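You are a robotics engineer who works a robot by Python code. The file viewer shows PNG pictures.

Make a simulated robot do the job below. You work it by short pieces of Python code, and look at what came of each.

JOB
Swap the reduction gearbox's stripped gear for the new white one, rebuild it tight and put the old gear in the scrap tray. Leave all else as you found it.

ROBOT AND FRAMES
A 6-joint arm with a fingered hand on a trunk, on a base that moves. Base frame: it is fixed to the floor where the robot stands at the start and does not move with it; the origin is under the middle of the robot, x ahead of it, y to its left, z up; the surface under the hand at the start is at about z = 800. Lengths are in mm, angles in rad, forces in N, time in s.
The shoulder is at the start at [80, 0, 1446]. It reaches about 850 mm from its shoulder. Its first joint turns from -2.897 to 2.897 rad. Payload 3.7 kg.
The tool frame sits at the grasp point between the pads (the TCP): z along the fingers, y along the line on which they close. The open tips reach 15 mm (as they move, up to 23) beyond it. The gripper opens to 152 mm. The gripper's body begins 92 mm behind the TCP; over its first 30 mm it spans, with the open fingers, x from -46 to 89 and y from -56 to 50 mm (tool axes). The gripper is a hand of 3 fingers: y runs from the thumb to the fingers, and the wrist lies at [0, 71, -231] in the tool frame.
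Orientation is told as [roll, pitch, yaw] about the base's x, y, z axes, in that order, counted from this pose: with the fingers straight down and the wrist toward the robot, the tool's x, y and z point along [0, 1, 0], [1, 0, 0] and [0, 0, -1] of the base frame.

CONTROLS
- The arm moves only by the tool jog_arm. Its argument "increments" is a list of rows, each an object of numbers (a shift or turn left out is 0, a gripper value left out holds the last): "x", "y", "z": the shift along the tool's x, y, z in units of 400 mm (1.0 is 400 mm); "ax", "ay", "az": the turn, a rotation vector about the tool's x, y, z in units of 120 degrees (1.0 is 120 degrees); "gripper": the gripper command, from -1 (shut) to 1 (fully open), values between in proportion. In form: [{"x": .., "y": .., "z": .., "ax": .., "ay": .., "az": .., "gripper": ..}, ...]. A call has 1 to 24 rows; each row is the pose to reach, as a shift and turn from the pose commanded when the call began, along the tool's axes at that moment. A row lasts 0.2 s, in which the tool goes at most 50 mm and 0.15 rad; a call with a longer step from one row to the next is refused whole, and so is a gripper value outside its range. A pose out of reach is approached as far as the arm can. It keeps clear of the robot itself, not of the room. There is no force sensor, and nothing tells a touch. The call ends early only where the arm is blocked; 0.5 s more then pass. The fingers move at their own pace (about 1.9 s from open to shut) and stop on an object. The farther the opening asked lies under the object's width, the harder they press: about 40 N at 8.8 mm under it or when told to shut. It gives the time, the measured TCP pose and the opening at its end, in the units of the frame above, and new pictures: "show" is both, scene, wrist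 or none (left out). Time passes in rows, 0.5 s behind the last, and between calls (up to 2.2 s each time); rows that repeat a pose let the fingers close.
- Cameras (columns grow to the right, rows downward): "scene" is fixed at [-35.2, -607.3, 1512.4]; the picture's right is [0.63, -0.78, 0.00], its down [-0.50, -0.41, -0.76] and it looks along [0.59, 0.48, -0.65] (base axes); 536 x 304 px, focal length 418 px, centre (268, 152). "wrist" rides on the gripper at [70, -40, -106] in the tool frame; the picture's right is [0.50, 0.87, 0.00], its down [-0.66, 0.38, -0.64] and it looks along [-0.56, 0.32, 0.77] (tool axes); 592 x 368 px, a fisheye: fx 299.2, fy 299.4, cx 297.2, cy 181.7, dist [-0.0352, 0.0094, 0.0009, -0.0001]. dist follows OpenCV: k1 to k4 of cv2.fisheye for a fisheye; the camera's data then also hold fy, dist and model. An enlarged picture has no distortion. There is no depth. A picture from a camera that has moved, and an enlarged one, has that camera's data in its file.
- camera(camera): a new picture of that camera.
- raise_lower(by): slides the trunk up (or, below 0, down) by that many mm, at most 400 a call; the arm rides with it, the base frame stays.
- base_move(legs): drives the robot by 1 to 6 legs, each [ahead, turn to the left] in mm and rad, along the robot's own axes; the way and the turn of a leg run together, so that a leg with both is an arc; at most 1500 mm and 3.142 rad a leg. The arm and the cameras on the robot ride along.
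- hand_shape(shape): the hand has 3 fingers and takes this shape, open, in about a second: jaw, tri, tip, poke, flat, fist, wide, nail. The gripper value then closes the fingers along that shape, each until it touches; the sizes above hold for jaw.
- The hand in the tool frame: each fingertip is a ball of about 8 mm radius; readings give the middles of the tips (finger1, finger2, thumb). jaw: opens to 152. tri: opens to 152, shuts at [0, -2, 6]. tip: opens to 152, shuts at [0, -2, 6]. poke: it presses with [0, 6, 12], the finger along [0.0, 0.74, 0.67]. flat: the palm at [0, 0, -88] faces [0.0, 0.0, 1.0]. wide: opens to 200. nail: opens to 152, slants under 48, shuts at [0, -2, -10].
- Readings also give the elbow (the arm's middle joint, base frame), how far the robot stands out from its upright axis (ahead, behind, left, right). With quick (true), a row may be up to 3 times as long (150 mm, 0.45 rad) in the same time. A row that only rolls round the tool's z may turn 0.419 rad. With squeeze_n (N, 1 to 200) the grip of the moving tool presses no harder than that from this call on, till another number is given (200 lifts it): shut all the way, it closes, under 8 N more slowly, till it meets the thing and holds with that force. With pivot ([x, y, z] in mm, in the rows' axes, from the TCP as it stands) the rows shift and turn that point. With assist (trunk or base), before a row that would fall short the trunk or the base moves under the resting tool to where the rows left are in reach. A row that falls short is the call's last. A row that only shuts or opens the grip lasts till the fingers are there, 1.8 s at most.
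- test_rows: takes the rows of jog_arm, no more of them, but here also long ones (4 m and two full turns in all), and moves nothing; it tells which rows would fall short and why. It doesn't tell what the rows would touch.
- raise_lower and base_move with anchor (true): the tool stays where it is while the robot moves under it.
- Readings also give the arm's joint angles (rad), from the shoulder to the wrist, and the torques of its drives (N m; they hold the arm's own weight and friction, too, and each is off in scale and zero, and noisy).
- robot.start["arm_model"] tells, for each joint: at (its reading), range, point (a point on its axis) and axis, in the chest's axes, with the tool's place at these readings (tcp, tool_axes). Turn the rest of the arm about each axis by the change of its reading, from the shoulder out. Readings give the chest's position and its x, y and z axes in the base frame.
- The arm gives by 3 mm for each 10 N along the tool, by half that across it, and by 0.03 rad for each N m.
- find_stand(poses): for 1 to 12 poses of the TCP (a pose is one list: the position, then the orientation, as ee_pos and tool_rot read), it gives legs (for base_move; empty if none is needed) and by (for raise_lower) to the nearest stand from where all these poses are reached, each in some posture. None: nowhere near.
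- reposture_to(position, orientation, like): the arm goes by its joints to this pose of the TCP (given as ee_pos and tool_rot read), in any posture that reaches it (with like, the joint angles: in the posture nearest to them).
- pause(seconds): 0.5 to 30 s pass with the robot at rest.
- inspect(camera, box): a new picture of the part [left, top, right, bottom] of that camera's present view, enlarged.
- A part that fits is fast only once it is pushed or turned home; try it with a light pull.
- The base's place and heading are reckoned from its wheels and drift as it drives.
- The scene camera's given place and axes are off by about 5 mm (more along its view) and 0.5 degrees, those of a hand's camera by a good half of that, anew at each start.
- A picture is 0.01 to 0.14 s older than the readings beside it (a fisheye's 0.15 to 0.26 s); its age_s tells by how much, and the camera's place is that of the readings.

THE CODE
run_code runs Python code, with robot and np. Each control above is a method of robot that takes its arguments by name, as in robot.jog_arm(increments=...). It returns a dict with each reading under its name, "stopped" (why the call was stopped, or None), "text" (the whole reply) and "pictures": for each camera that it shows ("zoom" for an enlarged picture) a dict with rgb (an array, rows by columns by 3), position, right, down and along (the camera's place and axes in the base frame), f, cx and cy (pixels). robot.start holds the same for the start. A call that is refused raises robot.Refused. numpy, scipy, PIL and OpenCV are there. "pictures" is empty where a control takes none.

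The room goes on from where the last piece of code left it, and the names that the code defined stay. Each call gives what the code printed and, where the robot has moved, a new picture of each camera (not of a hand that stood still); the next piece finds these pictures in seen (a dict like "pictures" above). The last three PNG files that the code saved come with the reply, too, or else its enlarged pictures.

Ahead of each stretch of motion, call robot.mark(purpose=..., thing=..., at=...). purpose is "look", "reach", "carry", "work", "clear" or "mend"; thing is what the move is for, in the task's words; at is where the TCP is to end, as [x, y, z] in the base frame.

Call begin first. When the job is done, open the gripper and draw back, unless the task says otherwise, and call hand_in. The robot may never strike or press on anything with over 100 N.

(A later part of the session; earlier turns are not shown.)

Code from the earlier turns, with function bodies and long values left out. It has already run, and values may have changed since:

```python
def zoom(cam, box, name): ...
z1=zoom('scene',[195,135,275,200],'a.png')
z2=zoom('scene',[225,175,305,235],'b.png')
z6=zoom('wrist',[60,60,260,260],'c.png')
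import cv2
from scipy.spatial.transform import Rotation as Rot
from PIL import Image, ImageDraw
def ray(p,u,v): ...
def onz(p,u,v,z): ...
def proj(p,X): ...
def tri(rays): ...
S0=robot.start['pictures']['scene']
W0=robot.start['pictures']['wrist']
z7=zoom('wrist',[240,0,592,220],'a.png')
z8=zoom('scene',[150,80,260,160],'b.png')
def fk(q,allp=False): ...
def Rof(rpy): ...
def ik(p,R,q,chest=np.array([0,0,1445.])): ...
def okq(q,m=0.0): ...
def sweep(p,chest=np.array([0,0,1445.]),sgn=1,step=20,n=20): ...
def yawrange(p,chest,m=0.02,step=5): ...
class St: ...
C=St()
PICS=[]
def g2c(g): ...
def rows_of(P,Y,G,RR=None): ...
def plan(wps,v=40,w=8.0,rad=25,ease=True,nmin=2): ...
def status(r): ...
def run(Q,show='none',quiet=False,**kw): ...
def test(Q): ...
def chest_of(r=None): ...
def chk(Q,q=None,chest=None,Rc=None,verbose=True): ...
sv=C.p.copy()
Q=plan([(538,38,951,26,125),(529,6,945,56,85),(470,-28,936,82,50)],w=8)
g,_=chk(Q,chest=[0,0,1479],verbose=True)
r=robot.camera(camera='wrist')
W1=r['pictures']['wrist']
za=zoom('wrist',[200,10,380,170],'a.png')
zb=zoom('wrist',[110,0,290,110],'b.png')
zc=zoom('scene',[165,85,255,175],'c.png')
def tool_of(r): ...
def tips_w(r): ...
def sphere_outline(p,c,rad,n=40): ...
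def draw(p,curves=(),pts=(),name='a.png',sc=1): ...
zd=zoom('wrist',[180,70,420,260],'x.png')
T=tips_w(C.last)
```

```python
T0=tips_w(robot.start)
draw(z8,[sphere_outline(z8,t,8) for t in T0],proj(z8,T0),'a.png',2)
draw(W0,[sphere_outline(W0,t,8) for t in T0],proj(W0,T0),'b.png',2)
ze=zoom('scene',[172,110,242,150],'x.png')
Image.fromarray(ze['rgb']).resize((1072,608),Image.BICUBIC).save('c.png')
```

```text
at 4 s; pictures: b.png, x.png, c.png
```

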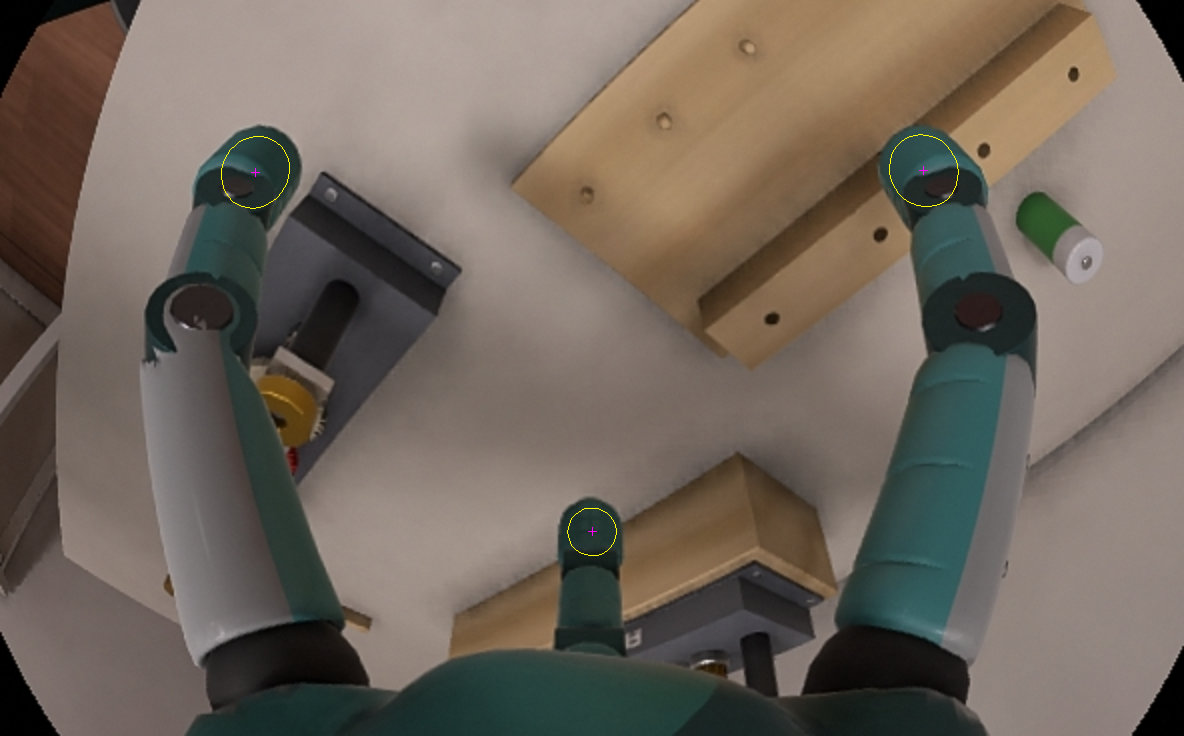

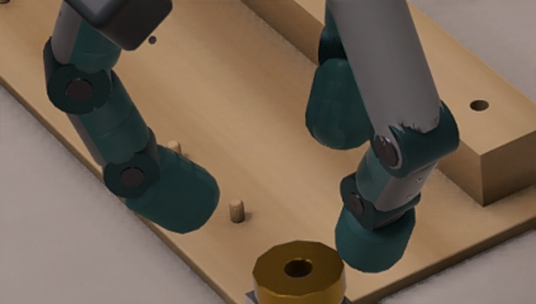

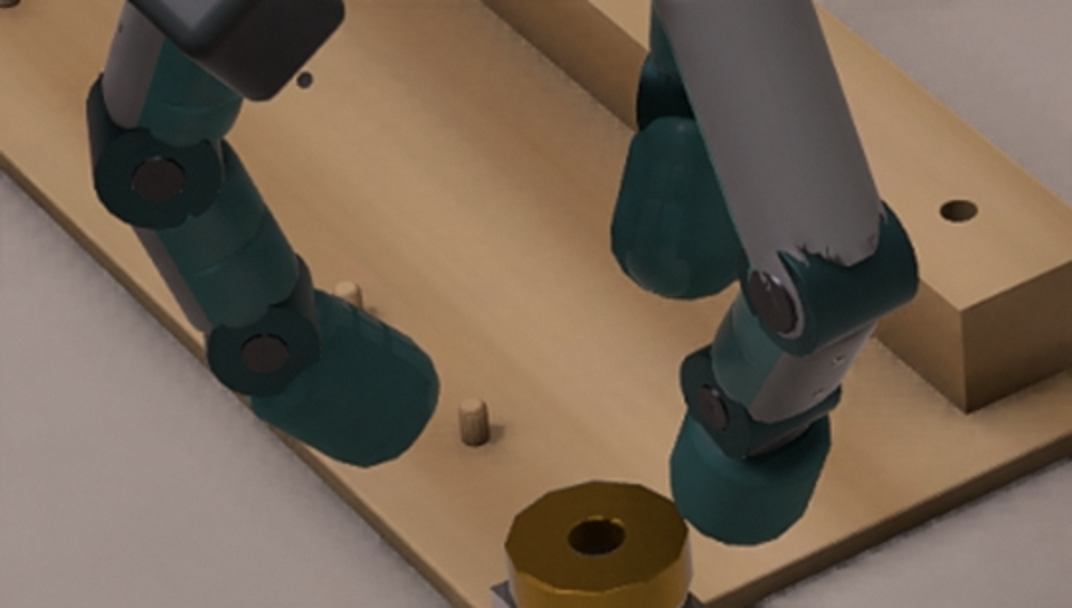

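```python
print(robot.test_rows(increments=[{'x':0.0}])['text'])
print(C.last['text'])
for a,b,n in [((796,405),(378,400),'f1'),((262,392),(748,478),'th'),((567,820),(680,230),'f2')]:
    X,e=tri([ray(zd,a[0]/2,a[1]/2) if n!='f1' else ray(zd,870/2,405/2),ray(ze,b[0]/2,b[1]/2)]);p,R=tool_of(C.last);print(n,X,e,R.T@(X-p))
```

```text
every row is in reach
fingertips at the last pose, as now bent (base frame): [[450.0, -12.0, 932.0], [494.0, -18.0, 932.0], [466.0, -57.0, 932.0]]
time_s: 4.0
ee_pos: [469.2, -28.4, 938.4]
tool_rot: [0.002, -0.001, 1.433]
finger_gap: 47.7
shape: jaw
fingertips: [[22.0, 13.3, 3.9], [-21.3, 13.3, 3.7], [0.0, -28.9, 4.4]]
joint angles: [-0.101, 0.312, 0.0, 1.401, -0.7, -1.836, -1.477]
joint torques: [-3.1, 10.81, -1.85, 5.14, -0.47, -0.09, 0.39]
elbow: [219.0, 12.1, 1163.6]
joints allow a turn about the tool's z of: [0.349, -1.396]
trunk travel left (down, up): [-840.0, 0.0]
robot x, y, heading: [-1.1, 1.8, -0.003]
stands out: [539.0, 268.0, 304.0, 304.0]
chest position: [1.1, 0.0, 1479.2]
chest axes: [[1.0, 0.0, 0.0001], [0.0, 1.0, 0.0], [-0.0001, 0.0, 1.0]]
f1 [445.02  -4.71 918.9 ] [1.0905314005921156, 1.0905314005921953] [27.16 20.12 19.57]
th [465.86 -63.18 920.47] [0.4006517765617453, 0.4006517765619808] [ -1.5  -34.93  17.9 ]
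f2 [504.81 -13.21 923.82] [2.8488582208364304, 2.848858220836503] [-33.21  19.92  14.53]
at 4 s; pictures: scene, wrist
```

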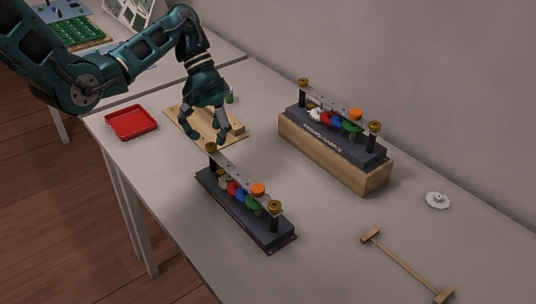

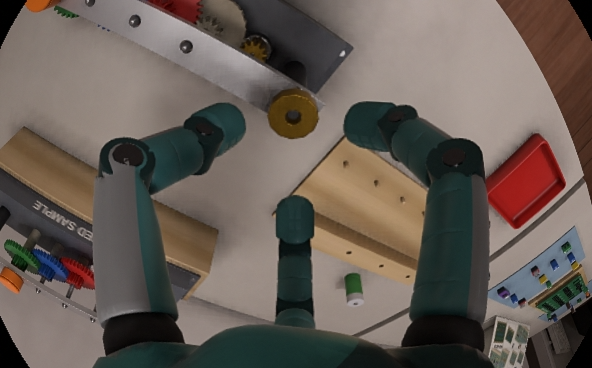

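View /workdir/runs/start0/a.png

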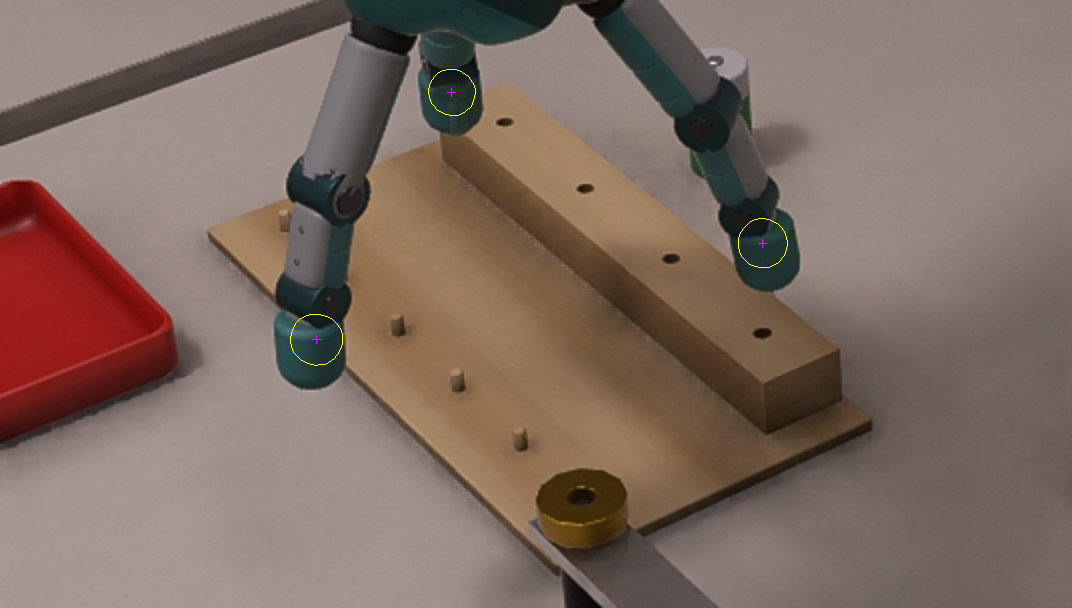

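```python
zf=zoom('wrist',[260,130,440,310],'a.png')
zg=zoom('wrist',[0,0,130,110],'b.png')
zh=zoom('scene',[155,80,255,140],'c.png')
```

```text
at 4 s; pictures: a.png, b.png, c.png
```

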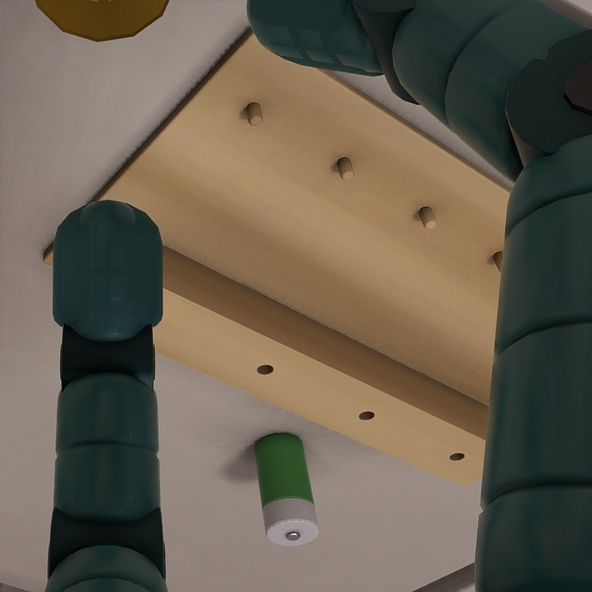

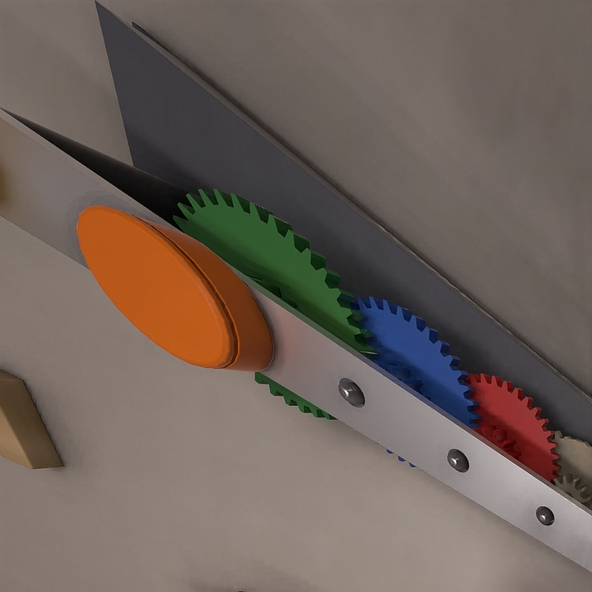

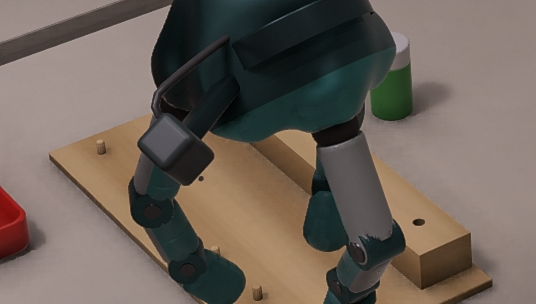

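```python
from scipy.optimize import least_squares
OBS=[]
def is_scene(p): return np.linalg.norm(np.array(p['position'])-np.array(S0['position']))<1
def vid(p): return 'S' if is_scene(p) else tuple(np.round(p['position'],1))
def ob(p,**kw):
    for n,uv in kw.items(): OBS.append((p,n,np.array(uv[:2],float),uv[2] if len(uv)>2 else 1.0))
CAL=dict(S=np.zeros(6),W=np.zeros(6),V={})
def corr(p,cal=None):
    cal=cal or CAL
    c=cal['S'] if is_scene(p) else cal['W']
    B=np.array([p['right'],p['down'],p['along']],float).T
    U,_,Vt=np.linalg.svd(B);B=U@Vt
    pos=np.array(p['position'],float)+B@c[:3];B2=B@Rot.from_rotvec(c[3:]).as_matrix()
    v=cal['V'].get(vid(p))
    if v is not None: pos=pos+v[:3];B2=Rot.from_rotvec(v[3:]).as_matrix()@B2
    q=dict(p);q.update(position=pos,right=B2[:,0],down=B2[:,1],along=B2[:,2]);return q
PTS={};EXTRA=[]
def ba(verbose=True,sv=(0.3,0.0012)):
    names=sorted({o[1] for o in OBS});names=[n for n in names if len({vid(o[0]) for o in OBS if o[1]==n})>=2]
    obs=[o for o in OBS if o[1] in names]
    views=sorted({vid(o[0]) for o in obs}-{'S'})
    X0=[tri([ray(corr(o[0]),*o[2]) for o in obs if o[1]==n])[0] for n in names]
    x0=np.r_[CAL['S'],CAL['W'],np.zeros(6*len(views)),np.ravel(X0)]
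    groups={}
    for o in obs: groups.setdefault(id(o[0]),[]).append(o)
    def un(x):
        cal=dict(S=x[:6],W=x[6:12],V={v:x[12+6*i:18+6*i] for i,v in enumerate(views)})
        return cal,dict(zip(names,x[12+6*len(views):].reshape(-1,3)))
    def f(x,det=False):
        cal,P=un(x);res=[];D=[]
        for g in groups.values():
            pc=corr(g[0][0],cal);uv=proj(pc,[P[o[1]] for o in g])
            for o,u in zip(g,uv):
                res+=list((u-o[2])/o[3]);D.append((o[1],vid(o[0]),u-o[2]))
        if det: return D
        res+=list(x[:6]/[4,4,7,.008,.008,.008])+list(x[6:12]/[2,2,3,.005,.005,.005])
        for v in views: res+=list(cal['V'][v]/np.repeat(sv,3))
        for e in EXTRA: res+=list(np.atleast_1d(e(P)))
        return np.array(res)
    s=least_squares(f,x0,x_scale='jac',loss='soft_l1',f_scale=2)
    cal,P=un(s.x);CAL.update(cal);PTS.update(P)
    sd=np.sqrt(np.diag(np.linalg.inv(s.jac.T@s.jac)))
    if verbose:
        print('S',cal['S'][:3],np.degrees(cal['S'][3:]),'W',cal['W'][:3],np.degrees(cal['W'][3:]),'sdW',sd[6:9],np.degrees(sd[9:12]),'cost',s.cost)
        for i,n in enumerate(names): print(n,P[n],sd[12+6*len(views)+3*i:][:3])
        for d in f(s.x,True):
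            if np.abs(d[2]).max()>2.5: print('res',d)
ob(z6,nutA=(321,425,3),cornL=(367,153),scrL=(380,182),cornR=(533,269))
ob(za,nutA=(310,416),cornL=(493,191),scrL=(455,212))
ob(z1,nutA=(156,47),cornL=(76,197,2),s1=(237,141,2),s2=(281,182,2),s3=(326,225,2),pin=(203,170),peg0=(117,9,1.5),plA1=(124,63,2))
ob(zb,s1=(315,322,2),s2=(125,202,2),pin=(497,360,2))
ob(zg,s3=(349,393,2))
ob(z7,peg0=(54,464),peg1=(88,427),peg2=(131,383),peg3=(183,330),peg5=(345,162),h0=(133,516),h1=(189,475),h2=(262,423),h3=(360,352),bot=(338,478),rk0=(21,459),rk1=(370,58))
ob(zf,peg0=(255,120),peg1=(347,174),peg2=(430,223),h1=(265,370),h2=(367,415),h3=(457,456),bot=(292,536),rk2=(43,260))
ob(z8,peg0=(260,215),peg1=(229,186),peg2=(199,158),peg5=(142,106),h0=(381,166),h1=(335,129),h2=(292,94),h3=(252,61),rk1=(104,116),rk2=(436,212),bot=(358,30,2))
ob(zh,h0=(419,222),peg0=(257,288),peg5=(101,143),rk1=(49,155),rk2=(493,283))
ob(za,plA1=(402,376,1.5))
ba()
```

```text
S [-4.04  4.36 -0.98] [ 0.56  0.49 -1.91] W [-2.69  1.74  1.05] [0.1  0.35 0.14] sdW [1.12 1.9  2.4 ] [0.16 0.22 0.25] cost 401.51210338254015
bot [730.44 168.89 849.45] [2.39 1.85 3.37]
cornL [434.66   7.61 801.62] [1.17 0.83 3.17]
h0 [632.48  49.75 826.52] [1.19 1.32 3.22]
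h1 [642.51 109.16 829.74] [1.52 1.4  3.32]
h2 [654.6  166.27 830.27] [1.69 1.79 3.4 ]
h3 [667.29 223.57 830.62] [2.04 2.26 3.57]
nutA [467.92 -31.78 898.03] [1.25 0.69 2.96]
peg0 [520.55  55.78 840.58] [1.48 1.58 3.13]
peg1 [547.62  94.35 815.25] [1.01 1.29 3.37]
peg2 [556.99 136.24 815.35] [1.08 1.55 3.41]
peg5 [594.07 274.04 795.67] [1.95 3.12 4.84]
pin [462.24 -66.21 835.09] [1.69 0.93 3.48]
plA1 [462.7  -12.59 875.95] [1.94 1.18 4.06]
rk1 [576.64 303.   782.13] [2.02 3.74 5.39]
rk2 [653.9   14.45 790.95] [2.54 1.2  3.86]
s1 [ 453.73 -101.92  882.43] [1.6  0.93 3.21]
s2 [ 445.64 -137.89  883.04] [1.58 1.17 3.08]
s3 [ 437.6  -173.42  883.6 ] [1.67 1.43 3.03]
scrL [442.51   0.03 805.07] [1.11 0.77 3.15]
res ('nutA', (np.float64(493.3), np.float64(138.6), np.float64(1027.6)), array([ 9.88, -2.5 ]))
res ('nutA', 'S', array([-0.95, -6.67]))
res ('cornL', 'S', array([ -8.41, -16.5 ]))
res ('pin', (np.float64(394.5), np.float64(-57.3), np.float64(1041.6)), array([-2.7 ,  2.37]))
res ('peg0', (np.float64(493.3), np.float64(138.6), np.float64(1027.6)), array([-19.09,   0.34]))
res ('peg0', (np.float64(394.5), np.float64(-57.3), np.float64(1041.6)), array([52.21, 10.88]))
res ('peg1', (np.float64(394.5), np.float64(-57.3), np.float64(1041.6)), array([2.56, 0.62]))
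res ('peg0', 'S', array([0.93, 2.76]))
res ('peg1', 'S', array([24.85, 20.25]))
res ('peg2', 'S', array([24.73, 18.86]))
res ('h1', 'S', array([-2.65, -3.31]))
res ('h2', 'S', array([-1.47, -4.03]))
res ('h3', 'S', array([-0.6, -5. ]))
at 4 s; pictures: none, as the robot has not moved
```

```python
ren={'peg0':'peg1','peg1':'peg2','peg2':'peg3'}
OBS[:]=[(p,(ren.get(n,n) if is_scene(p) else n),uv,s) for p,n,uv,s in OBS]
CAL.update(S=np.zeros(6),W=np.zeros(6),V={})
ba()
```

```text
S [-1.16  0.27  1.88] [ 0.27  0.06 -0.4 ] W [-0.37 -0.73 -1.87] [ 0.02 -0.05 -0.01] sdW [0.9  1.67 2.28] [0.15 0.17 0.21] cost 10.359648308037283
bot [734.19 172.37 845.71] [2.16 1.68 3.19]
cornL [431.88   7.88 798.01] [1.02 0.74 2.85]
h0 [630.99  52.95 826.56] [1.11 1.1  3.01]
h1 [643.61 111.45 826.67] [1.28 1.24 3.06]
h2 [656.56 169.86 826.45] [1.49 1.62 3.18]
h3 [670.14 228.43 826.09] [1.82 2.06 3.37]
nutA [463.83 -32.1  899.4 ] [0.94 0.62 2.61]
peg0 [539.79  53.88 808.18] [0.87 0.88 3.05]
peg1 [548.99  96.66 808.46] [0.87 1.12 3.01]
peg2 [558.52 139.61 808.68] [0.95 1.37 3.09]
peg3 [567.73 181.16 809.76] [1.16 1.64 3.34]
peg5 [589.28 271.06 805.62] [1.58 2.68 3.88]
pin [455.76 -66.33 842.84] [1.12 0.8  2.91]
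plA1 [455.06 -15.84 886.34] [1.34 0.96 3.36]
rk1 [571.16 297.2  794.88] [1.56 3.05 4.08]
rk2 [643.46  10.95 798.5 ] [1.72 0.95 3.38]
s1 [ 448.15 -101.09  888.03] [1.17 0.87 2.86]
s2 [ 440.44 -136.41  887.88] [1.17 1.07 2.77]
s3 [ 432.44 -171.44  887.86] [1.29 1.31 2.74]
scrL [439.9    0.09 801.28] [0.98 0.7  2.86]
at 4 s; pictures: none, as the robot has not moved
```

```python
def fit_sphere(items,x0,rad=None):
    rays=[ray(corr(p),(u+.5)/sc-.5,(v+.5)/sc-.5) for p,sc,uvs in items for u,v in uvs]
    def f(x):
        r=x[3] if rad is None else rad
        return [np.linalg.norm(np.cross(x[:3]-o,d))-r for o,d in rays]+[(x[3]-10)*1e-3]
    s=least_squares(f,np.r_[x0,10.]);return s.x,np.std(s.fun)
p,R=tool_of(C.last)
for n,a,b,x0 in [('f1',[(870,313),(835,328),(808,355),(792,390),(784,435),(790,468),(808,495),(840,518)],[(420,345),(438,380),(434,410),(410,445),(368,465),(325,455)],[445,-5,922]),
  ('th',[(215,316),(265,320),(305,343),(332,378),(346,420),(345,452),(328,490)],[(670,465),(678,505),(705,535),(750,545),(790,535),(815,500)],[465,-63,922]),
  ('f2',[(567,739),(540,743),(510,763),(490,790),(620,757),(643,785)],[(612,235),(625,272),(655,293),(690,298),(725,288)],[503,-14,922])]:
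    x,e=fit_sphere([(zd,2,a),(ze,2,b)],x0);print(n,x,e,'tool',R.T@(x[:3]-p))
def circ(c,r,n=48,a0=0):
    t=np.linspace(0,2*np.pi,n+1)+a0;return np.array(c)+r*np.stack([np.cos(t),np.sin(t),0*t],1)
zac=corr(za);nA=PTS['nutA']
for uv in [(238,403),(383,416),(305,478),(317,350)]: print(np.linalg.norm(onz(zac,*uv,nA[2])-nA))
print('plate corner',onz(zac,402,376,886.3)-nA, 'edge',onz(zac,0,106,886.3),onz(zac,0,261,886.3),onz(zac,236,403,886.3))
z1c=corr(z1);z2c=corr(z2)
draw(zac,[proj(zac,circ(nA-[0,0,h],12.5)) for h in (0,9)],[],'a.png',2)
draw(z1c,[proj(z1c,circ(nA-[0,0,h],12.5)) for h in (0,9)],[],'b.png',2)
```

```text
f1 [441.98  -5.81 926.3   10.56] 0.919330197604189 tool [30.04 18.62 12.18]
th [464.16 -65.61 928.82  10.86] 0.25822540283936063 tool [ -0.14 -37.56   9.54]
f2 [503.81 -14.08 927.14  10.8 ] 0.9264866028085659 tool [-32.34  18.93  11.22]
13.92364986778531
13.912124257785763
13.840056778483463
13.3095973674296
plate corner [ -8.79  16.29 -13.1 ] edge [436.84 -97.8  886.3 ] [462.27 -94.27 886.3 ] [473.23 -45.03 886.3 ]
at 4 s; pictures: a.png, b.png
```

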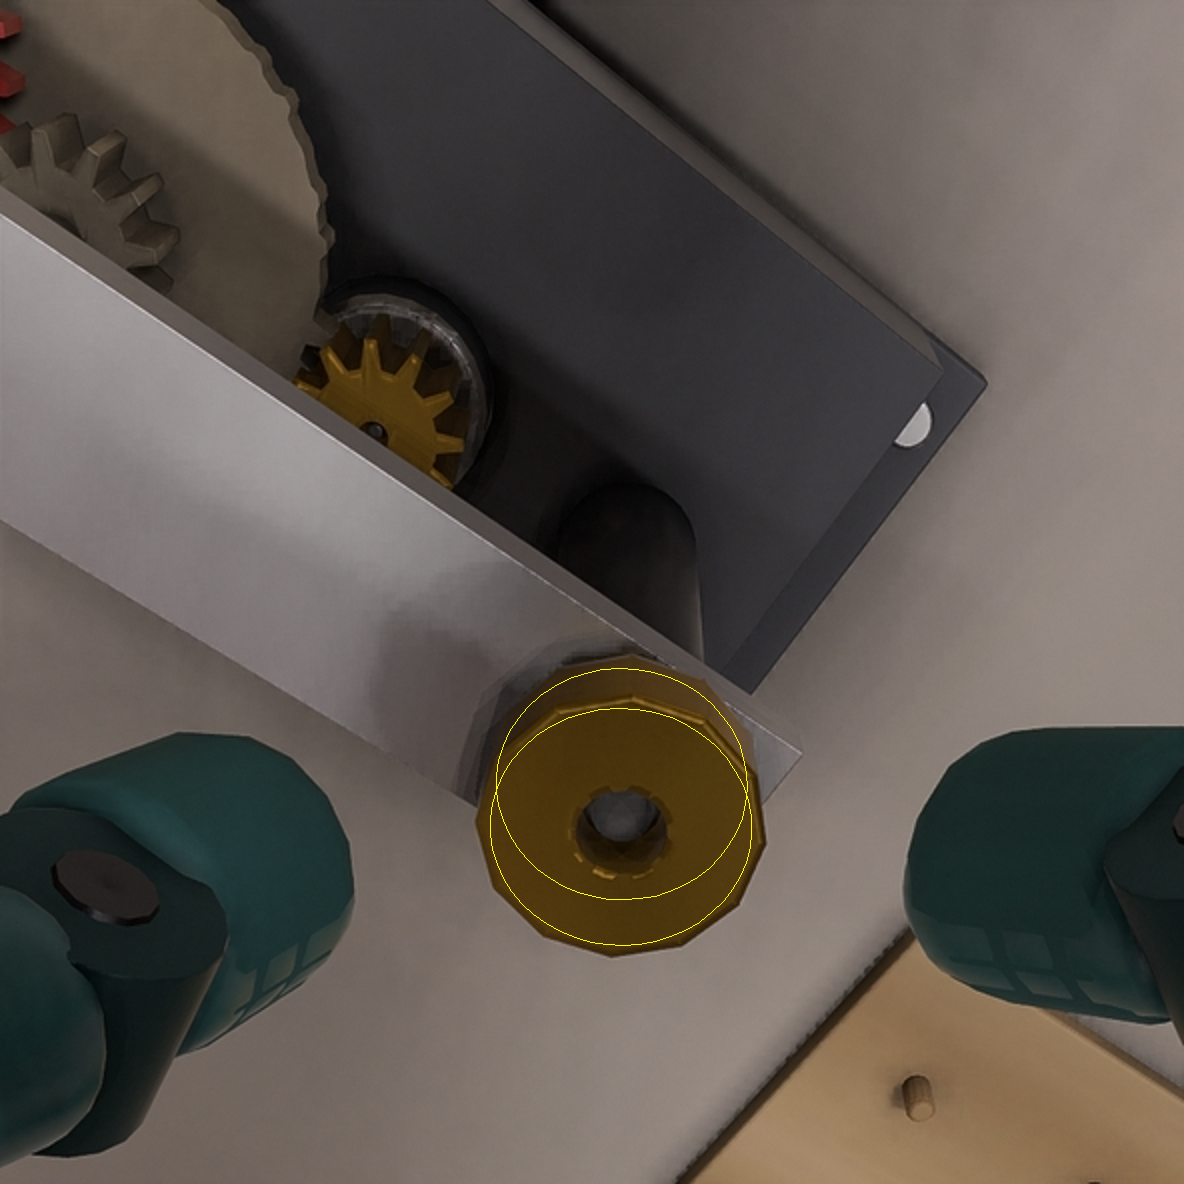

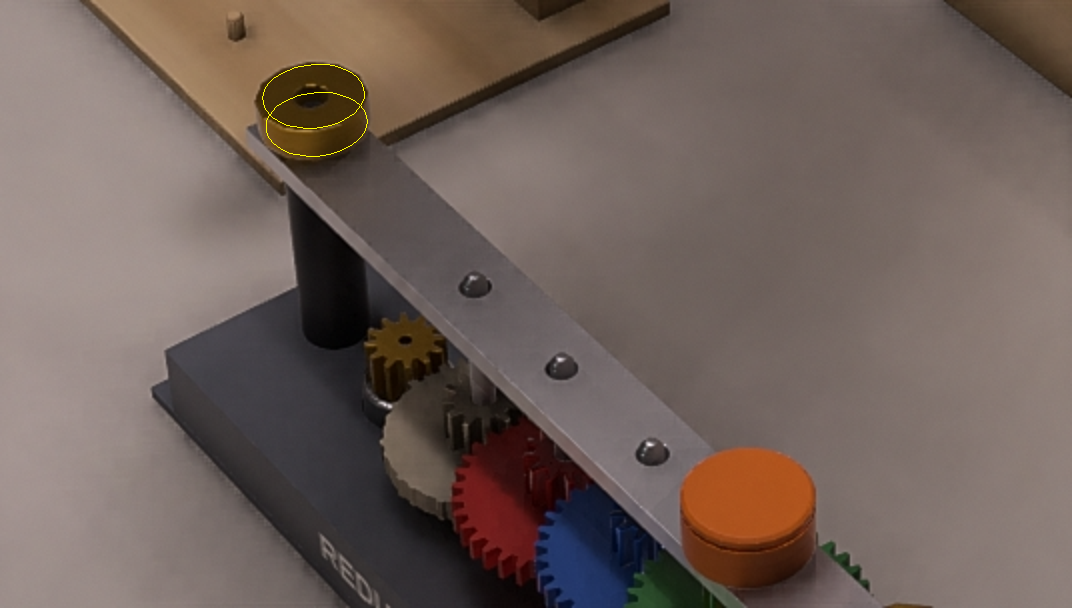

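```python
p,R=tool_of(robot.start)
for n,a,b,x0 in [('th',[(215,155),(240,130),(265,125),(290,140),(301,165),(296,190)],[(276,360),(285,378),(310,389),(335,380),(346,360)],[448,68,912]),
 ('f2',[(560,525),(570,505),(591,497),(612,505),(622,525)],[(737,265),(748,284),(768,291),(790,282),(800,262)],[575,-5,912]),
 ('f1',[(880,165),(892,138),(920,125),(950,135),(965,152)],[(420,105),(428,125),(452,135),(475,125),(483,105)],[575,141,912])]:
    x,e=fit_sphere([(W0,2,a),(z8,2,b)],x0);print(n,x,e,'tool',R.T@(x[:3]-p))
# plate height from its two long edges and the shaft holes
for z in (884,886,888,890):
    e1=[onz(zac,*uv,z) for uv in [(0,106),(402,376)]];e2=[onz(zac,*uv,z) for uv in [(0,261),(236,403)]]
    f1=[onz(z1c,*uv,z) for uv in [(124,63),(335,295)]];f2=[onz(z1c,*uv,z) for uv in [(200,78),(350,221)]]
    nrm=np.array([0.9755,-0.2198,0]);print(z,[np.round((x-nA)@nrm,1) for x in e1+e2],[np.round((x-nA)@nrm,1) for x in f1+f2])
print(onz(z2c,316,149,899.4),onz(z2c,231,64,904))
```

```text
th [446.1   68.35 915.33  10.76] 0.2103367960374578 tool [  0.21 -86.7    6.98]
f2 [575.43  -5.85 914.71  10.41] 0.4906627775398579 tool [-74.25  42.47   7.66]
f1 [574.81 142.65 915.38  10.68] 0.33911435101263626 tool [74.26 42.15  7.14]
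884 [np.float64(-11.1), np.float64(-11.4), np.float64(13.3), np.float64(13.1)] [np.float64(-10.4), np.float64(-20.6), np.float64(13.5), np.float64(12.2)]
886 [np.float64(-11.8), np.float64(-12.1), np.float64(12.3), np.float64(12.2)] [np.float64(-11.5), np.float64(-21.7), np.float64(12.3), np.float64(11.0)]
888 [np.float64(-12.4), np.float64(-12.7), np.float64(11.3), np.float64(11.2)] [np.float64(-12.6), np.float64(-22.8), np.float64(11.1), np.float64(9.9)]
890 [np.float64(-13.1), np.float64(-13.4), np.float64(10.4), np.float64(10.2)] [np.float64(-13.7), np.float64(-23.9), np.float64(9.9), np.float64(8.7)]
[ 412.67 -260.48  899.4 ] [ 423.64 -207.64  904.  ]
at 4 s; pictures: none, as the robot has not moved
```

```python
A=PICS[0][1]['pictures']['wrist']['rgb'];B=seen['wrist']['rgb']
Image.fromarray(np.vstack([A[60:260,150:450],B[60:260,150:450]])).resize((900,1200),Image.BICUBIC).save('a.png')
r=robot.pause(seconds=0.5);C.last=r;status(r)
```

```text
t 4.5 pos [470.8, -28.5, 936.1] rot [-0.06 -0.06 82.1 ] gap 49.4 stopped None | err [ 0.8 -0.5  0.1]
  tips [[28.9, 16.7, 6.2], [-28.5, 17.0, 6.0], [-0.3, -34.0, 7.9]] q [-0.103, 0.311, 0.0, 1.4, -0.702, -1.833, -1.473] tq [-2.26, 11.89, -1.3, 5.1, -0.39, -0.2, 0.3] chest [1.0, 0.0, 1479.2]
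at 4 s; pictures: scene, wrist, a.png
```

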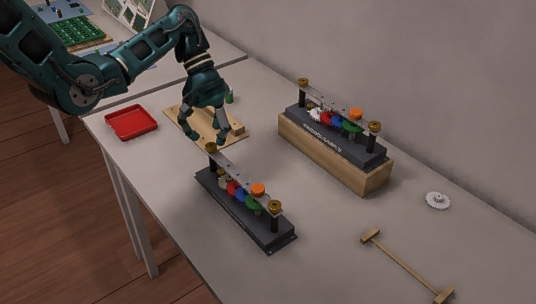

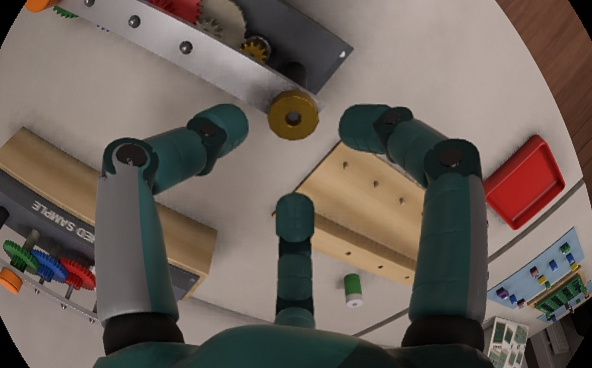

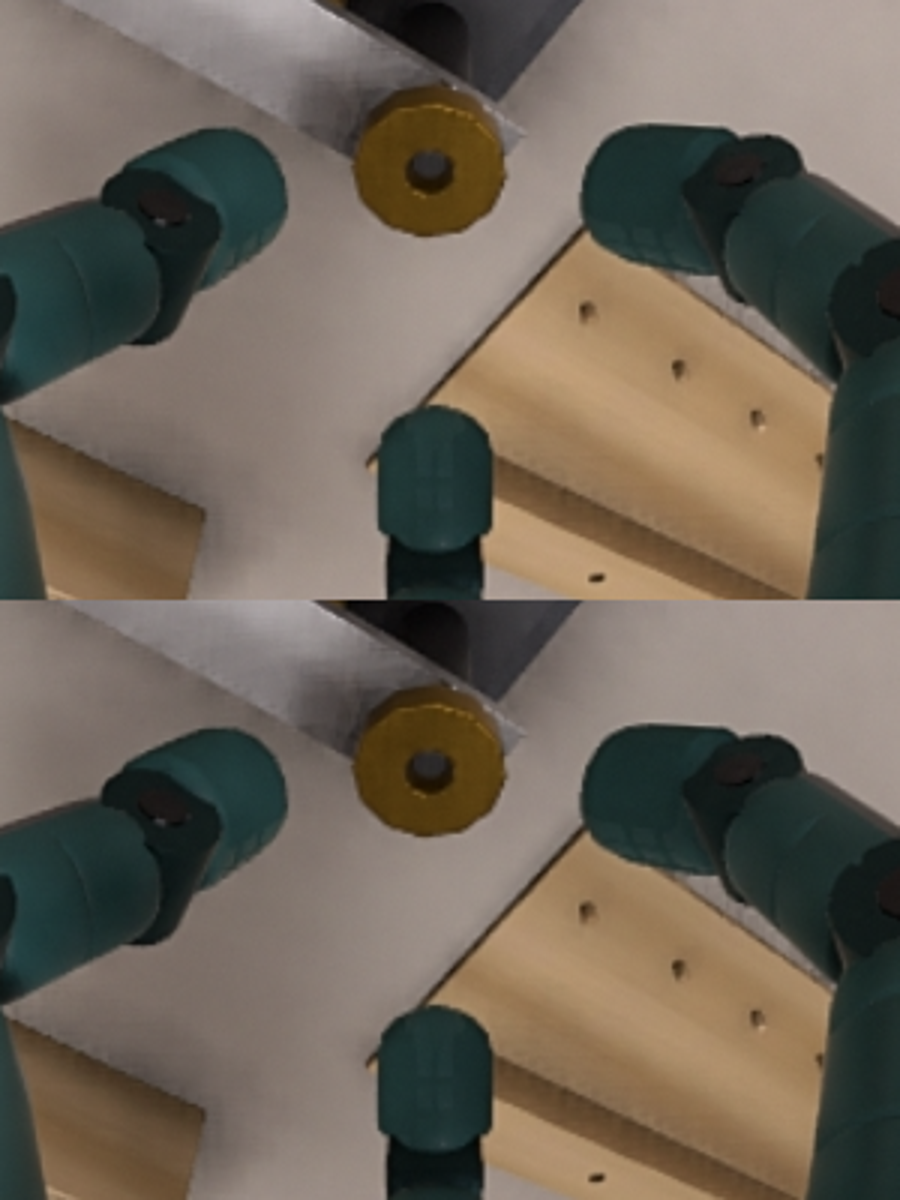

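```python
def track(pa,pb,uv,h=14,s=22):
    A=cv2.cvtColor(pa['rgb'],cv2.COLOR_RGB2GRAY).astype(np.float32);B=cv2.cvtColor(pb['rgb'],cv2.COLOR_RGB2GRAY).astype(np.float32)
    t=cv2.getRectSubPix(A,(2*h+1,2*h+1),(float(uv[0]),float(uv[1])));w=cv2.getRectSubPix(B,(2*(h+s)+1,2*(h+s)+1),(float(uv[0]),float(uv[1])))
    m=cv2.matchTemplate(w,t,cv2.TM_CCOEFF_NORMED);j,i=np.unravel_index(m.argmax(),m.shape)
    d=np.array([i-s,j-s],float)
    if 0<i<2*s and 0<j<2*s:
        d+=[(m[j,i-1]-m[j,i+1])/(2*(m[j,i-1]-2*m[j,i]+m[j,i+1])),(m[j-1,i]-m[j+1,i])/(2*(m[j-1,i]-2*m[j,i]+m[j+1,i]))]
    return np.array(uv)+d,m.max()
new={}
for old,box in [(za,[200,10,380,170]),(zb,[110,0,290,110]),(zf,[260,130,440,310]),(zg,[0,0,130,110])]:
    new[id(old)]=robot.inspect(camera='wrist',box=box)['pictures']['zoom']
for k,(p,n,uv,s) in enumerate(OBS):
    if id(p) in new:
        u2,sc=track(p,new[id(p)],uv);print(n,u2-uv,round(float(sc),2));OBS[k]=(new[id(p)],n,u2,s)
za2=new[id(za)]
ba()
zd=zoom('wrist',[180,70,420,260],'x.png');ze=zoom('scene',[172,110,242,150],'x.png')
T=tips_w(C.last);zdc=corr(zd);zec=corr(ze)
draw(zdc,[sphere_outline(zdc,t,r_) for t in T for r_ in (8,10.6)],proj(zdc,T),'a.png',2)
draw(zec,[sphere_outline(zec,t,r_) for t in T for r_ in (8,10.6)],proj(zec,T),'b.png',2)
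```

```text
nutA [0.   4.25] 0.99
cornL [-0.23  3.29] 0.98
scrL [-0.03  3.21] 0.98
s1 [-0.27  2.96] 0.97
s2 [-1.27  1.93] 0.97
pin [-0.08  3.  ] 0.99
s3 [-1.47  0.35] 0.95
peg0 [-1.41  3.08] 0.98
peg1 [-1.59  2.89] 0.99
peg2 [-1.9   3.01] 1.0
h1 [-2.17  2.59] 0.98
h2 [-2.22  2.48] 0.96
h3 [-2.56  2.43] 0.96
bot [-2.52  2.32] 0.92
rk2 [-0.91  1.12] 0.98
plA1 [-0.07  4.24] 0.88
S [-1.59 -1.09  1.28] [ 0.18  0.03 -0.24] W [-0.44 -1.24 -1.92] [ 0.19  0.01 -0.02] sdW [0.9  1.71 2.3 ] [0.15 0.17 0.21] cost 9.877822863915995
bot [734.53 173.26 844.95] [2.16 1.68 3.26]
cornL [431.41   9.23 797.84] [1.02 0.74 2.92]
h0 [630.65  53.87 826.1 ] [1.12 1.11 3.08]
h1 [643.38 112.25 826.41] [1.29 1.25 3.13]
h2 [656.48 170.75 826.  ] [1.48 1.61 3.24]
h3 [670.54 229.66 825.25] [1.81 2.06 3.44]
nutA [463.72 -30.6  899.07] [0.93 0.62 2.67]
peg0 [539.47  54.95 808.2 ] [0.87 0.89 3.12]
peg1 [548.62  97.67 808.37] [0.88 1.13 3.08]
peg2 [558.22 140.54 808.63] [0.95 1.38 3.17]
peg3 [567.27 182.09 809.79] [1.16 1.65 3.41]
peg5 [588.95 272.07 805.66] [1.59 2.69 3.94]
pin [455.47 -65.   842.42] [1.12 0.79 2.97]
plA1 [454.99 -14.22 885.8 ] [1.35 0.96 3.42]
rk1 [570.78 298.22 795.05] [1.56 3.06 4.13]
rk2 [643.31  12.15 797.5 ] [1.72 0.95 3.45]
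s1 [447.83 -99.93 887.78] [1.17 0.87 2.92]
s2 [ 439.92 -135.45  887.84] [1.17 1.07 2.83]
s3 [ 431.77 -170.63  887.99] [1.29 1.31 2.8 ]
scrL [439.43   1.47 801.12] [0.98 0.7  2.93]
at 4 s; pictures: x.png, a.png, b.png
```

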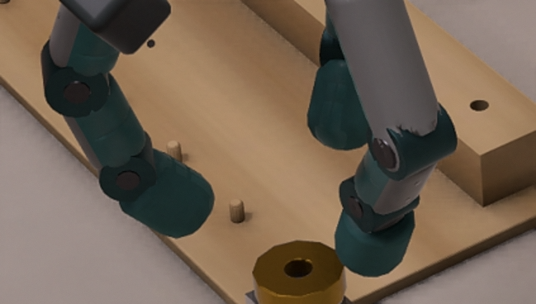

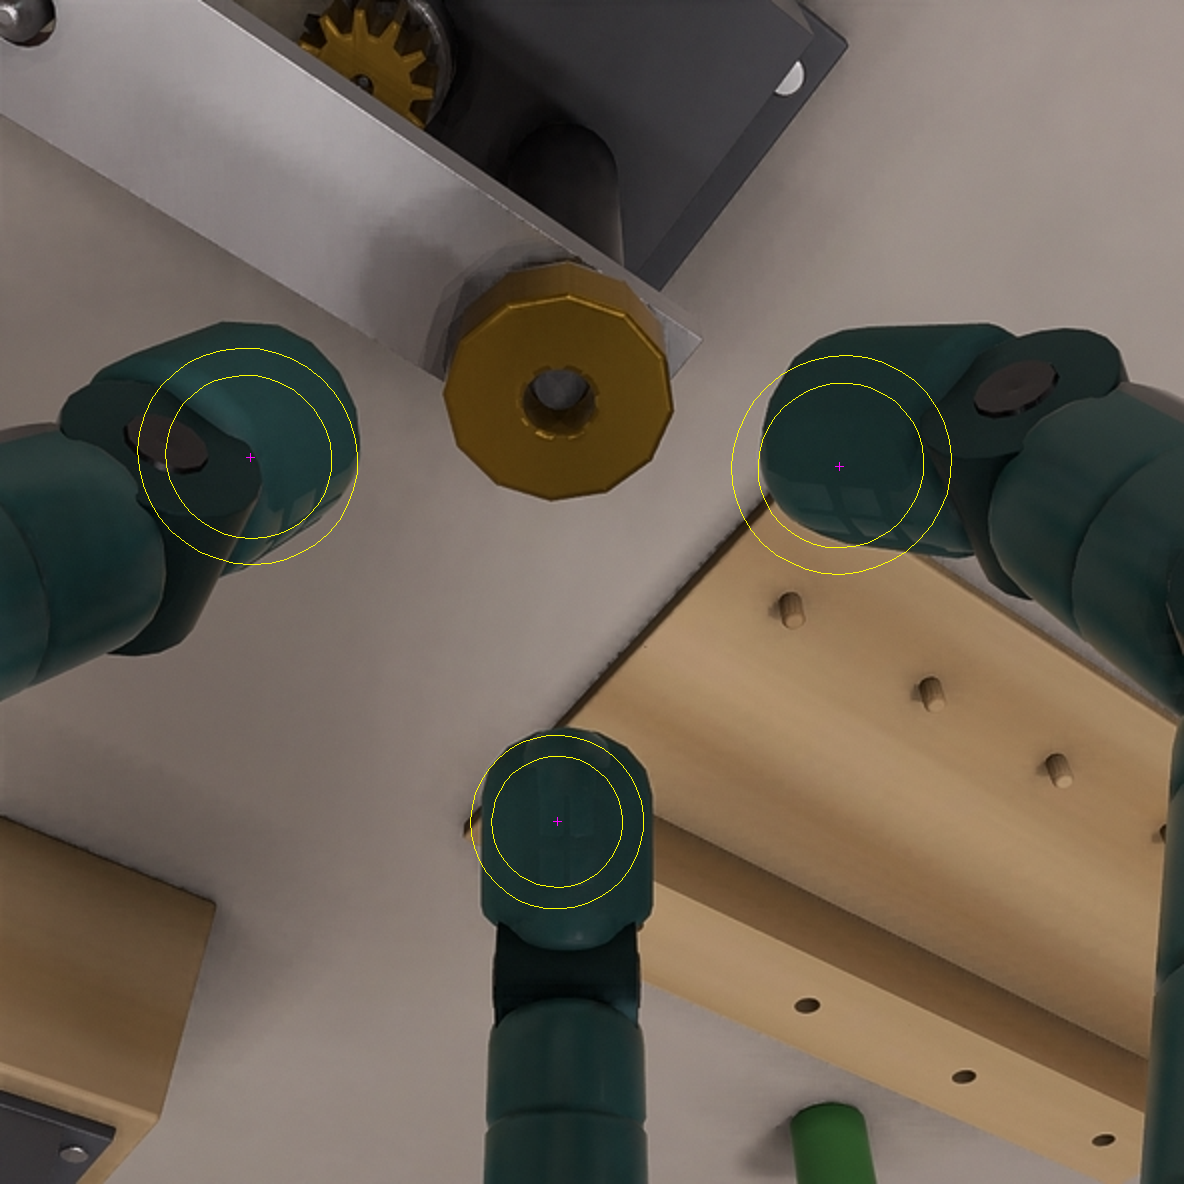

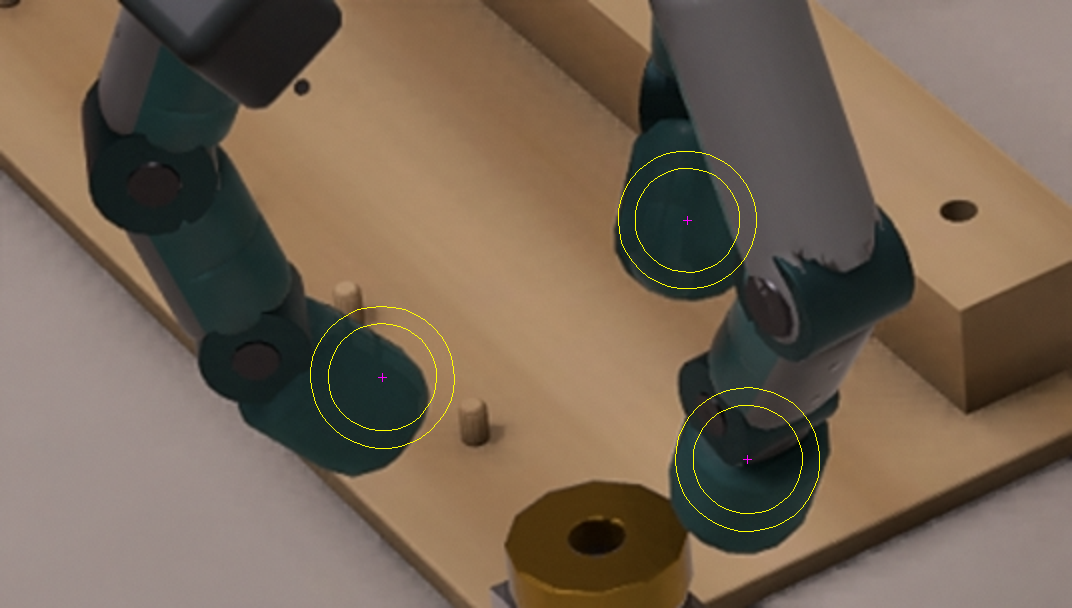

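```python
def hold(Q,n=1): return np.vstack([Q]+[Q[-1:]]*n)
NA=np.array([463.7,-30.6])
Q=hold(plan([(*NA,917,70,46),(*NA,905.5,60,44)],v=12,w=7,rad=8),1)
g,_=chk(Q,verbose=False);print(g,len(Q))
if g:
    robot.mark(purpose='reach',thing='left thumb nut of the gearbox',at=[*NA,905.5])
    r=run(Q)
    zd=zoom('wrist',[180,70,420,260],'a.png');ze=zoom('scene',[175,125,245,165],'b.png')
```

```text
True 6
t 5.8 pos [463.6, -30.9, 904.8] rot [-0.17  0.06 60.05] gap 44.0 stopped None | err [-0.1 -0.3 -0.7]
  tips [[26.2, 15.0, 5.7], [-26.0, 14.9, 6.1], [0.2, -31.5, 5.3]] q [-0.075, 0.377, 0.0, 1.18, -0.606, -1.929, -1.08] tq [-2.75, 12.49, -1.61, 4.92, -0.3, -0.28, 0.2] chest [1.3, 0.0, 1479.1]
at 6 s; pictures: scene, wrist, a.png, b.png
```

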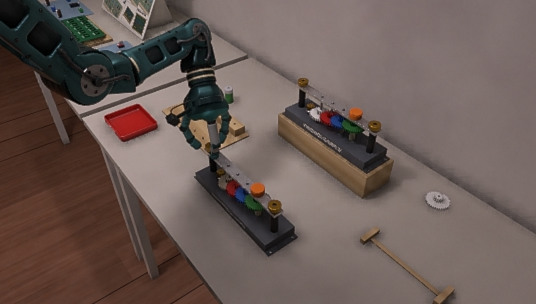

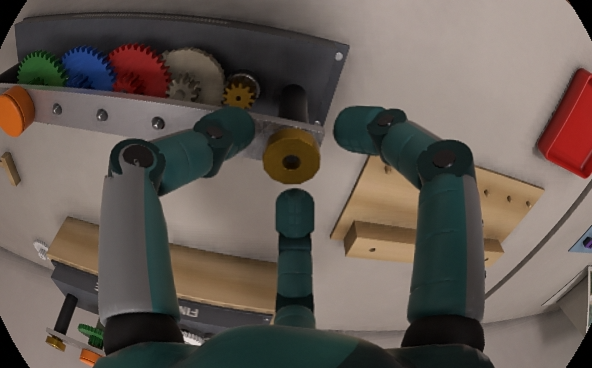

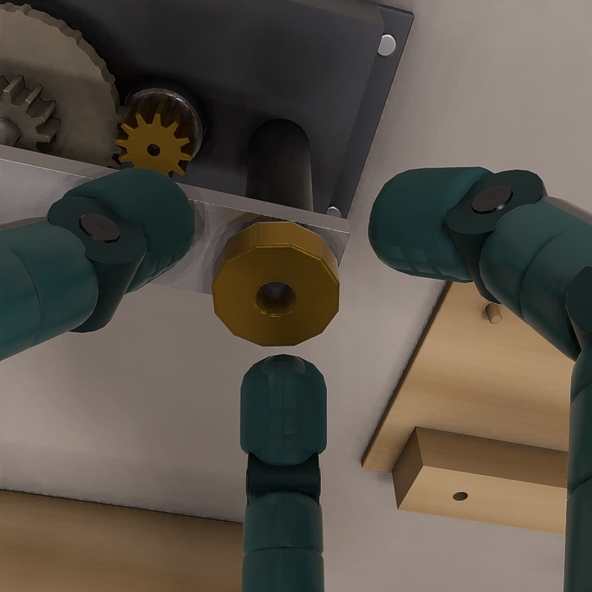

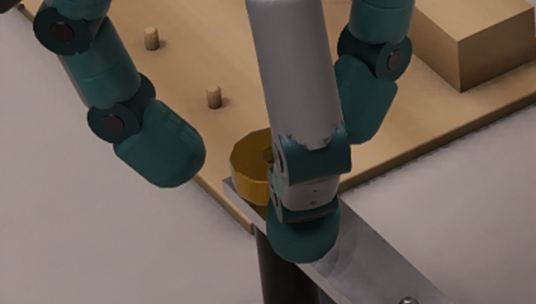

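```python
zi=zoom('wrist',[10,20,190,150],'a.png');zj=zoom('wrist',[440,120,592,270],'b.png')
ob(zd,nutA=(276,297),cornL=(414,12),scrL=(386,45),pin=(153,149),plA1=(349,232,1.5),peg0=(495,318),h0=(460,496),rk2=(361,465))
ba()
zdc=corr(zd);T=tips_w(C.last)
draw(zdc,[sphere_outline(zdc,t,r_) for t in T for r_ in (8,10.6)]+[proj(zdc,circ(PTS['nutA']-[0,0,h],13.9)) for h in (0,9)],proj(zdc,T),'c.png',2)
```

```text
S [-0.75 -0.31 -6.2 ] [ 0.16  0.04 -0.29] W [ 0.24 -2.07 -2.95] [ 0.18  0.03 -0.15] sdW [0.84 1.84 2.43] [0.14 0.16 0.21] cost 27.59521648015115
bot [736.67 174.98 843.14] [2.18 1.68 3.44]
cornL [430.64   9.15 796.06] [1.01 0.75 3.09]
h0 [631.36  53.74 824.64] [1.14 0.98 3.25]
h1 [644.6  113.25 824.53] [1.31 1.25 3.31]
h2 [657.88 172.37 823.95] [1.5  1.6  3.41]
h3 [672.15 231.95 823.  ] [1.83 2.04 3.6 ]
nutA [463.19 -30.88 897.89] [0.89 0.58 2.83]
peg0 [539.73  54.98 806.41] [0.9  0.89 3.26]
peg1 [548.9   98.39 806.41] [0.9  1.15 3.25]
peg2 [558.65 141.7  806.48] [0.98 1.38 3.32]
peg3 [567.75 183.71 807.63] [1.18 1.63 3.55]
peg5 [589.67 274.72 803.21] [1.59 2.63 4.05]
pin [455.03 -65.58 840.86] [1.01 0.67 3.04]
plA1 [453.95 -14.82 885.75] [1.14 0.69 3.11]
rk1 [571.24 301.06 792.57] [1.55 2.98 4.23]
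rk2 [642.92  11.04 797.17] [1.59 0.92 3.53]
s1 [ 447.22 -100.84  886.75] [1.13 0.85 3.08]
s2 [ 439.24 -136.68  886.88] [1.13 1.05 3.  ]
s3 [ 431.03 -172.17  887.1 ] [1.25 1.29 2.97]
scrL [438.88   1.27 799.6 ] [0.96 0.7  3.09]
at 6 s; pictures: a.png, b.png, c.png
```

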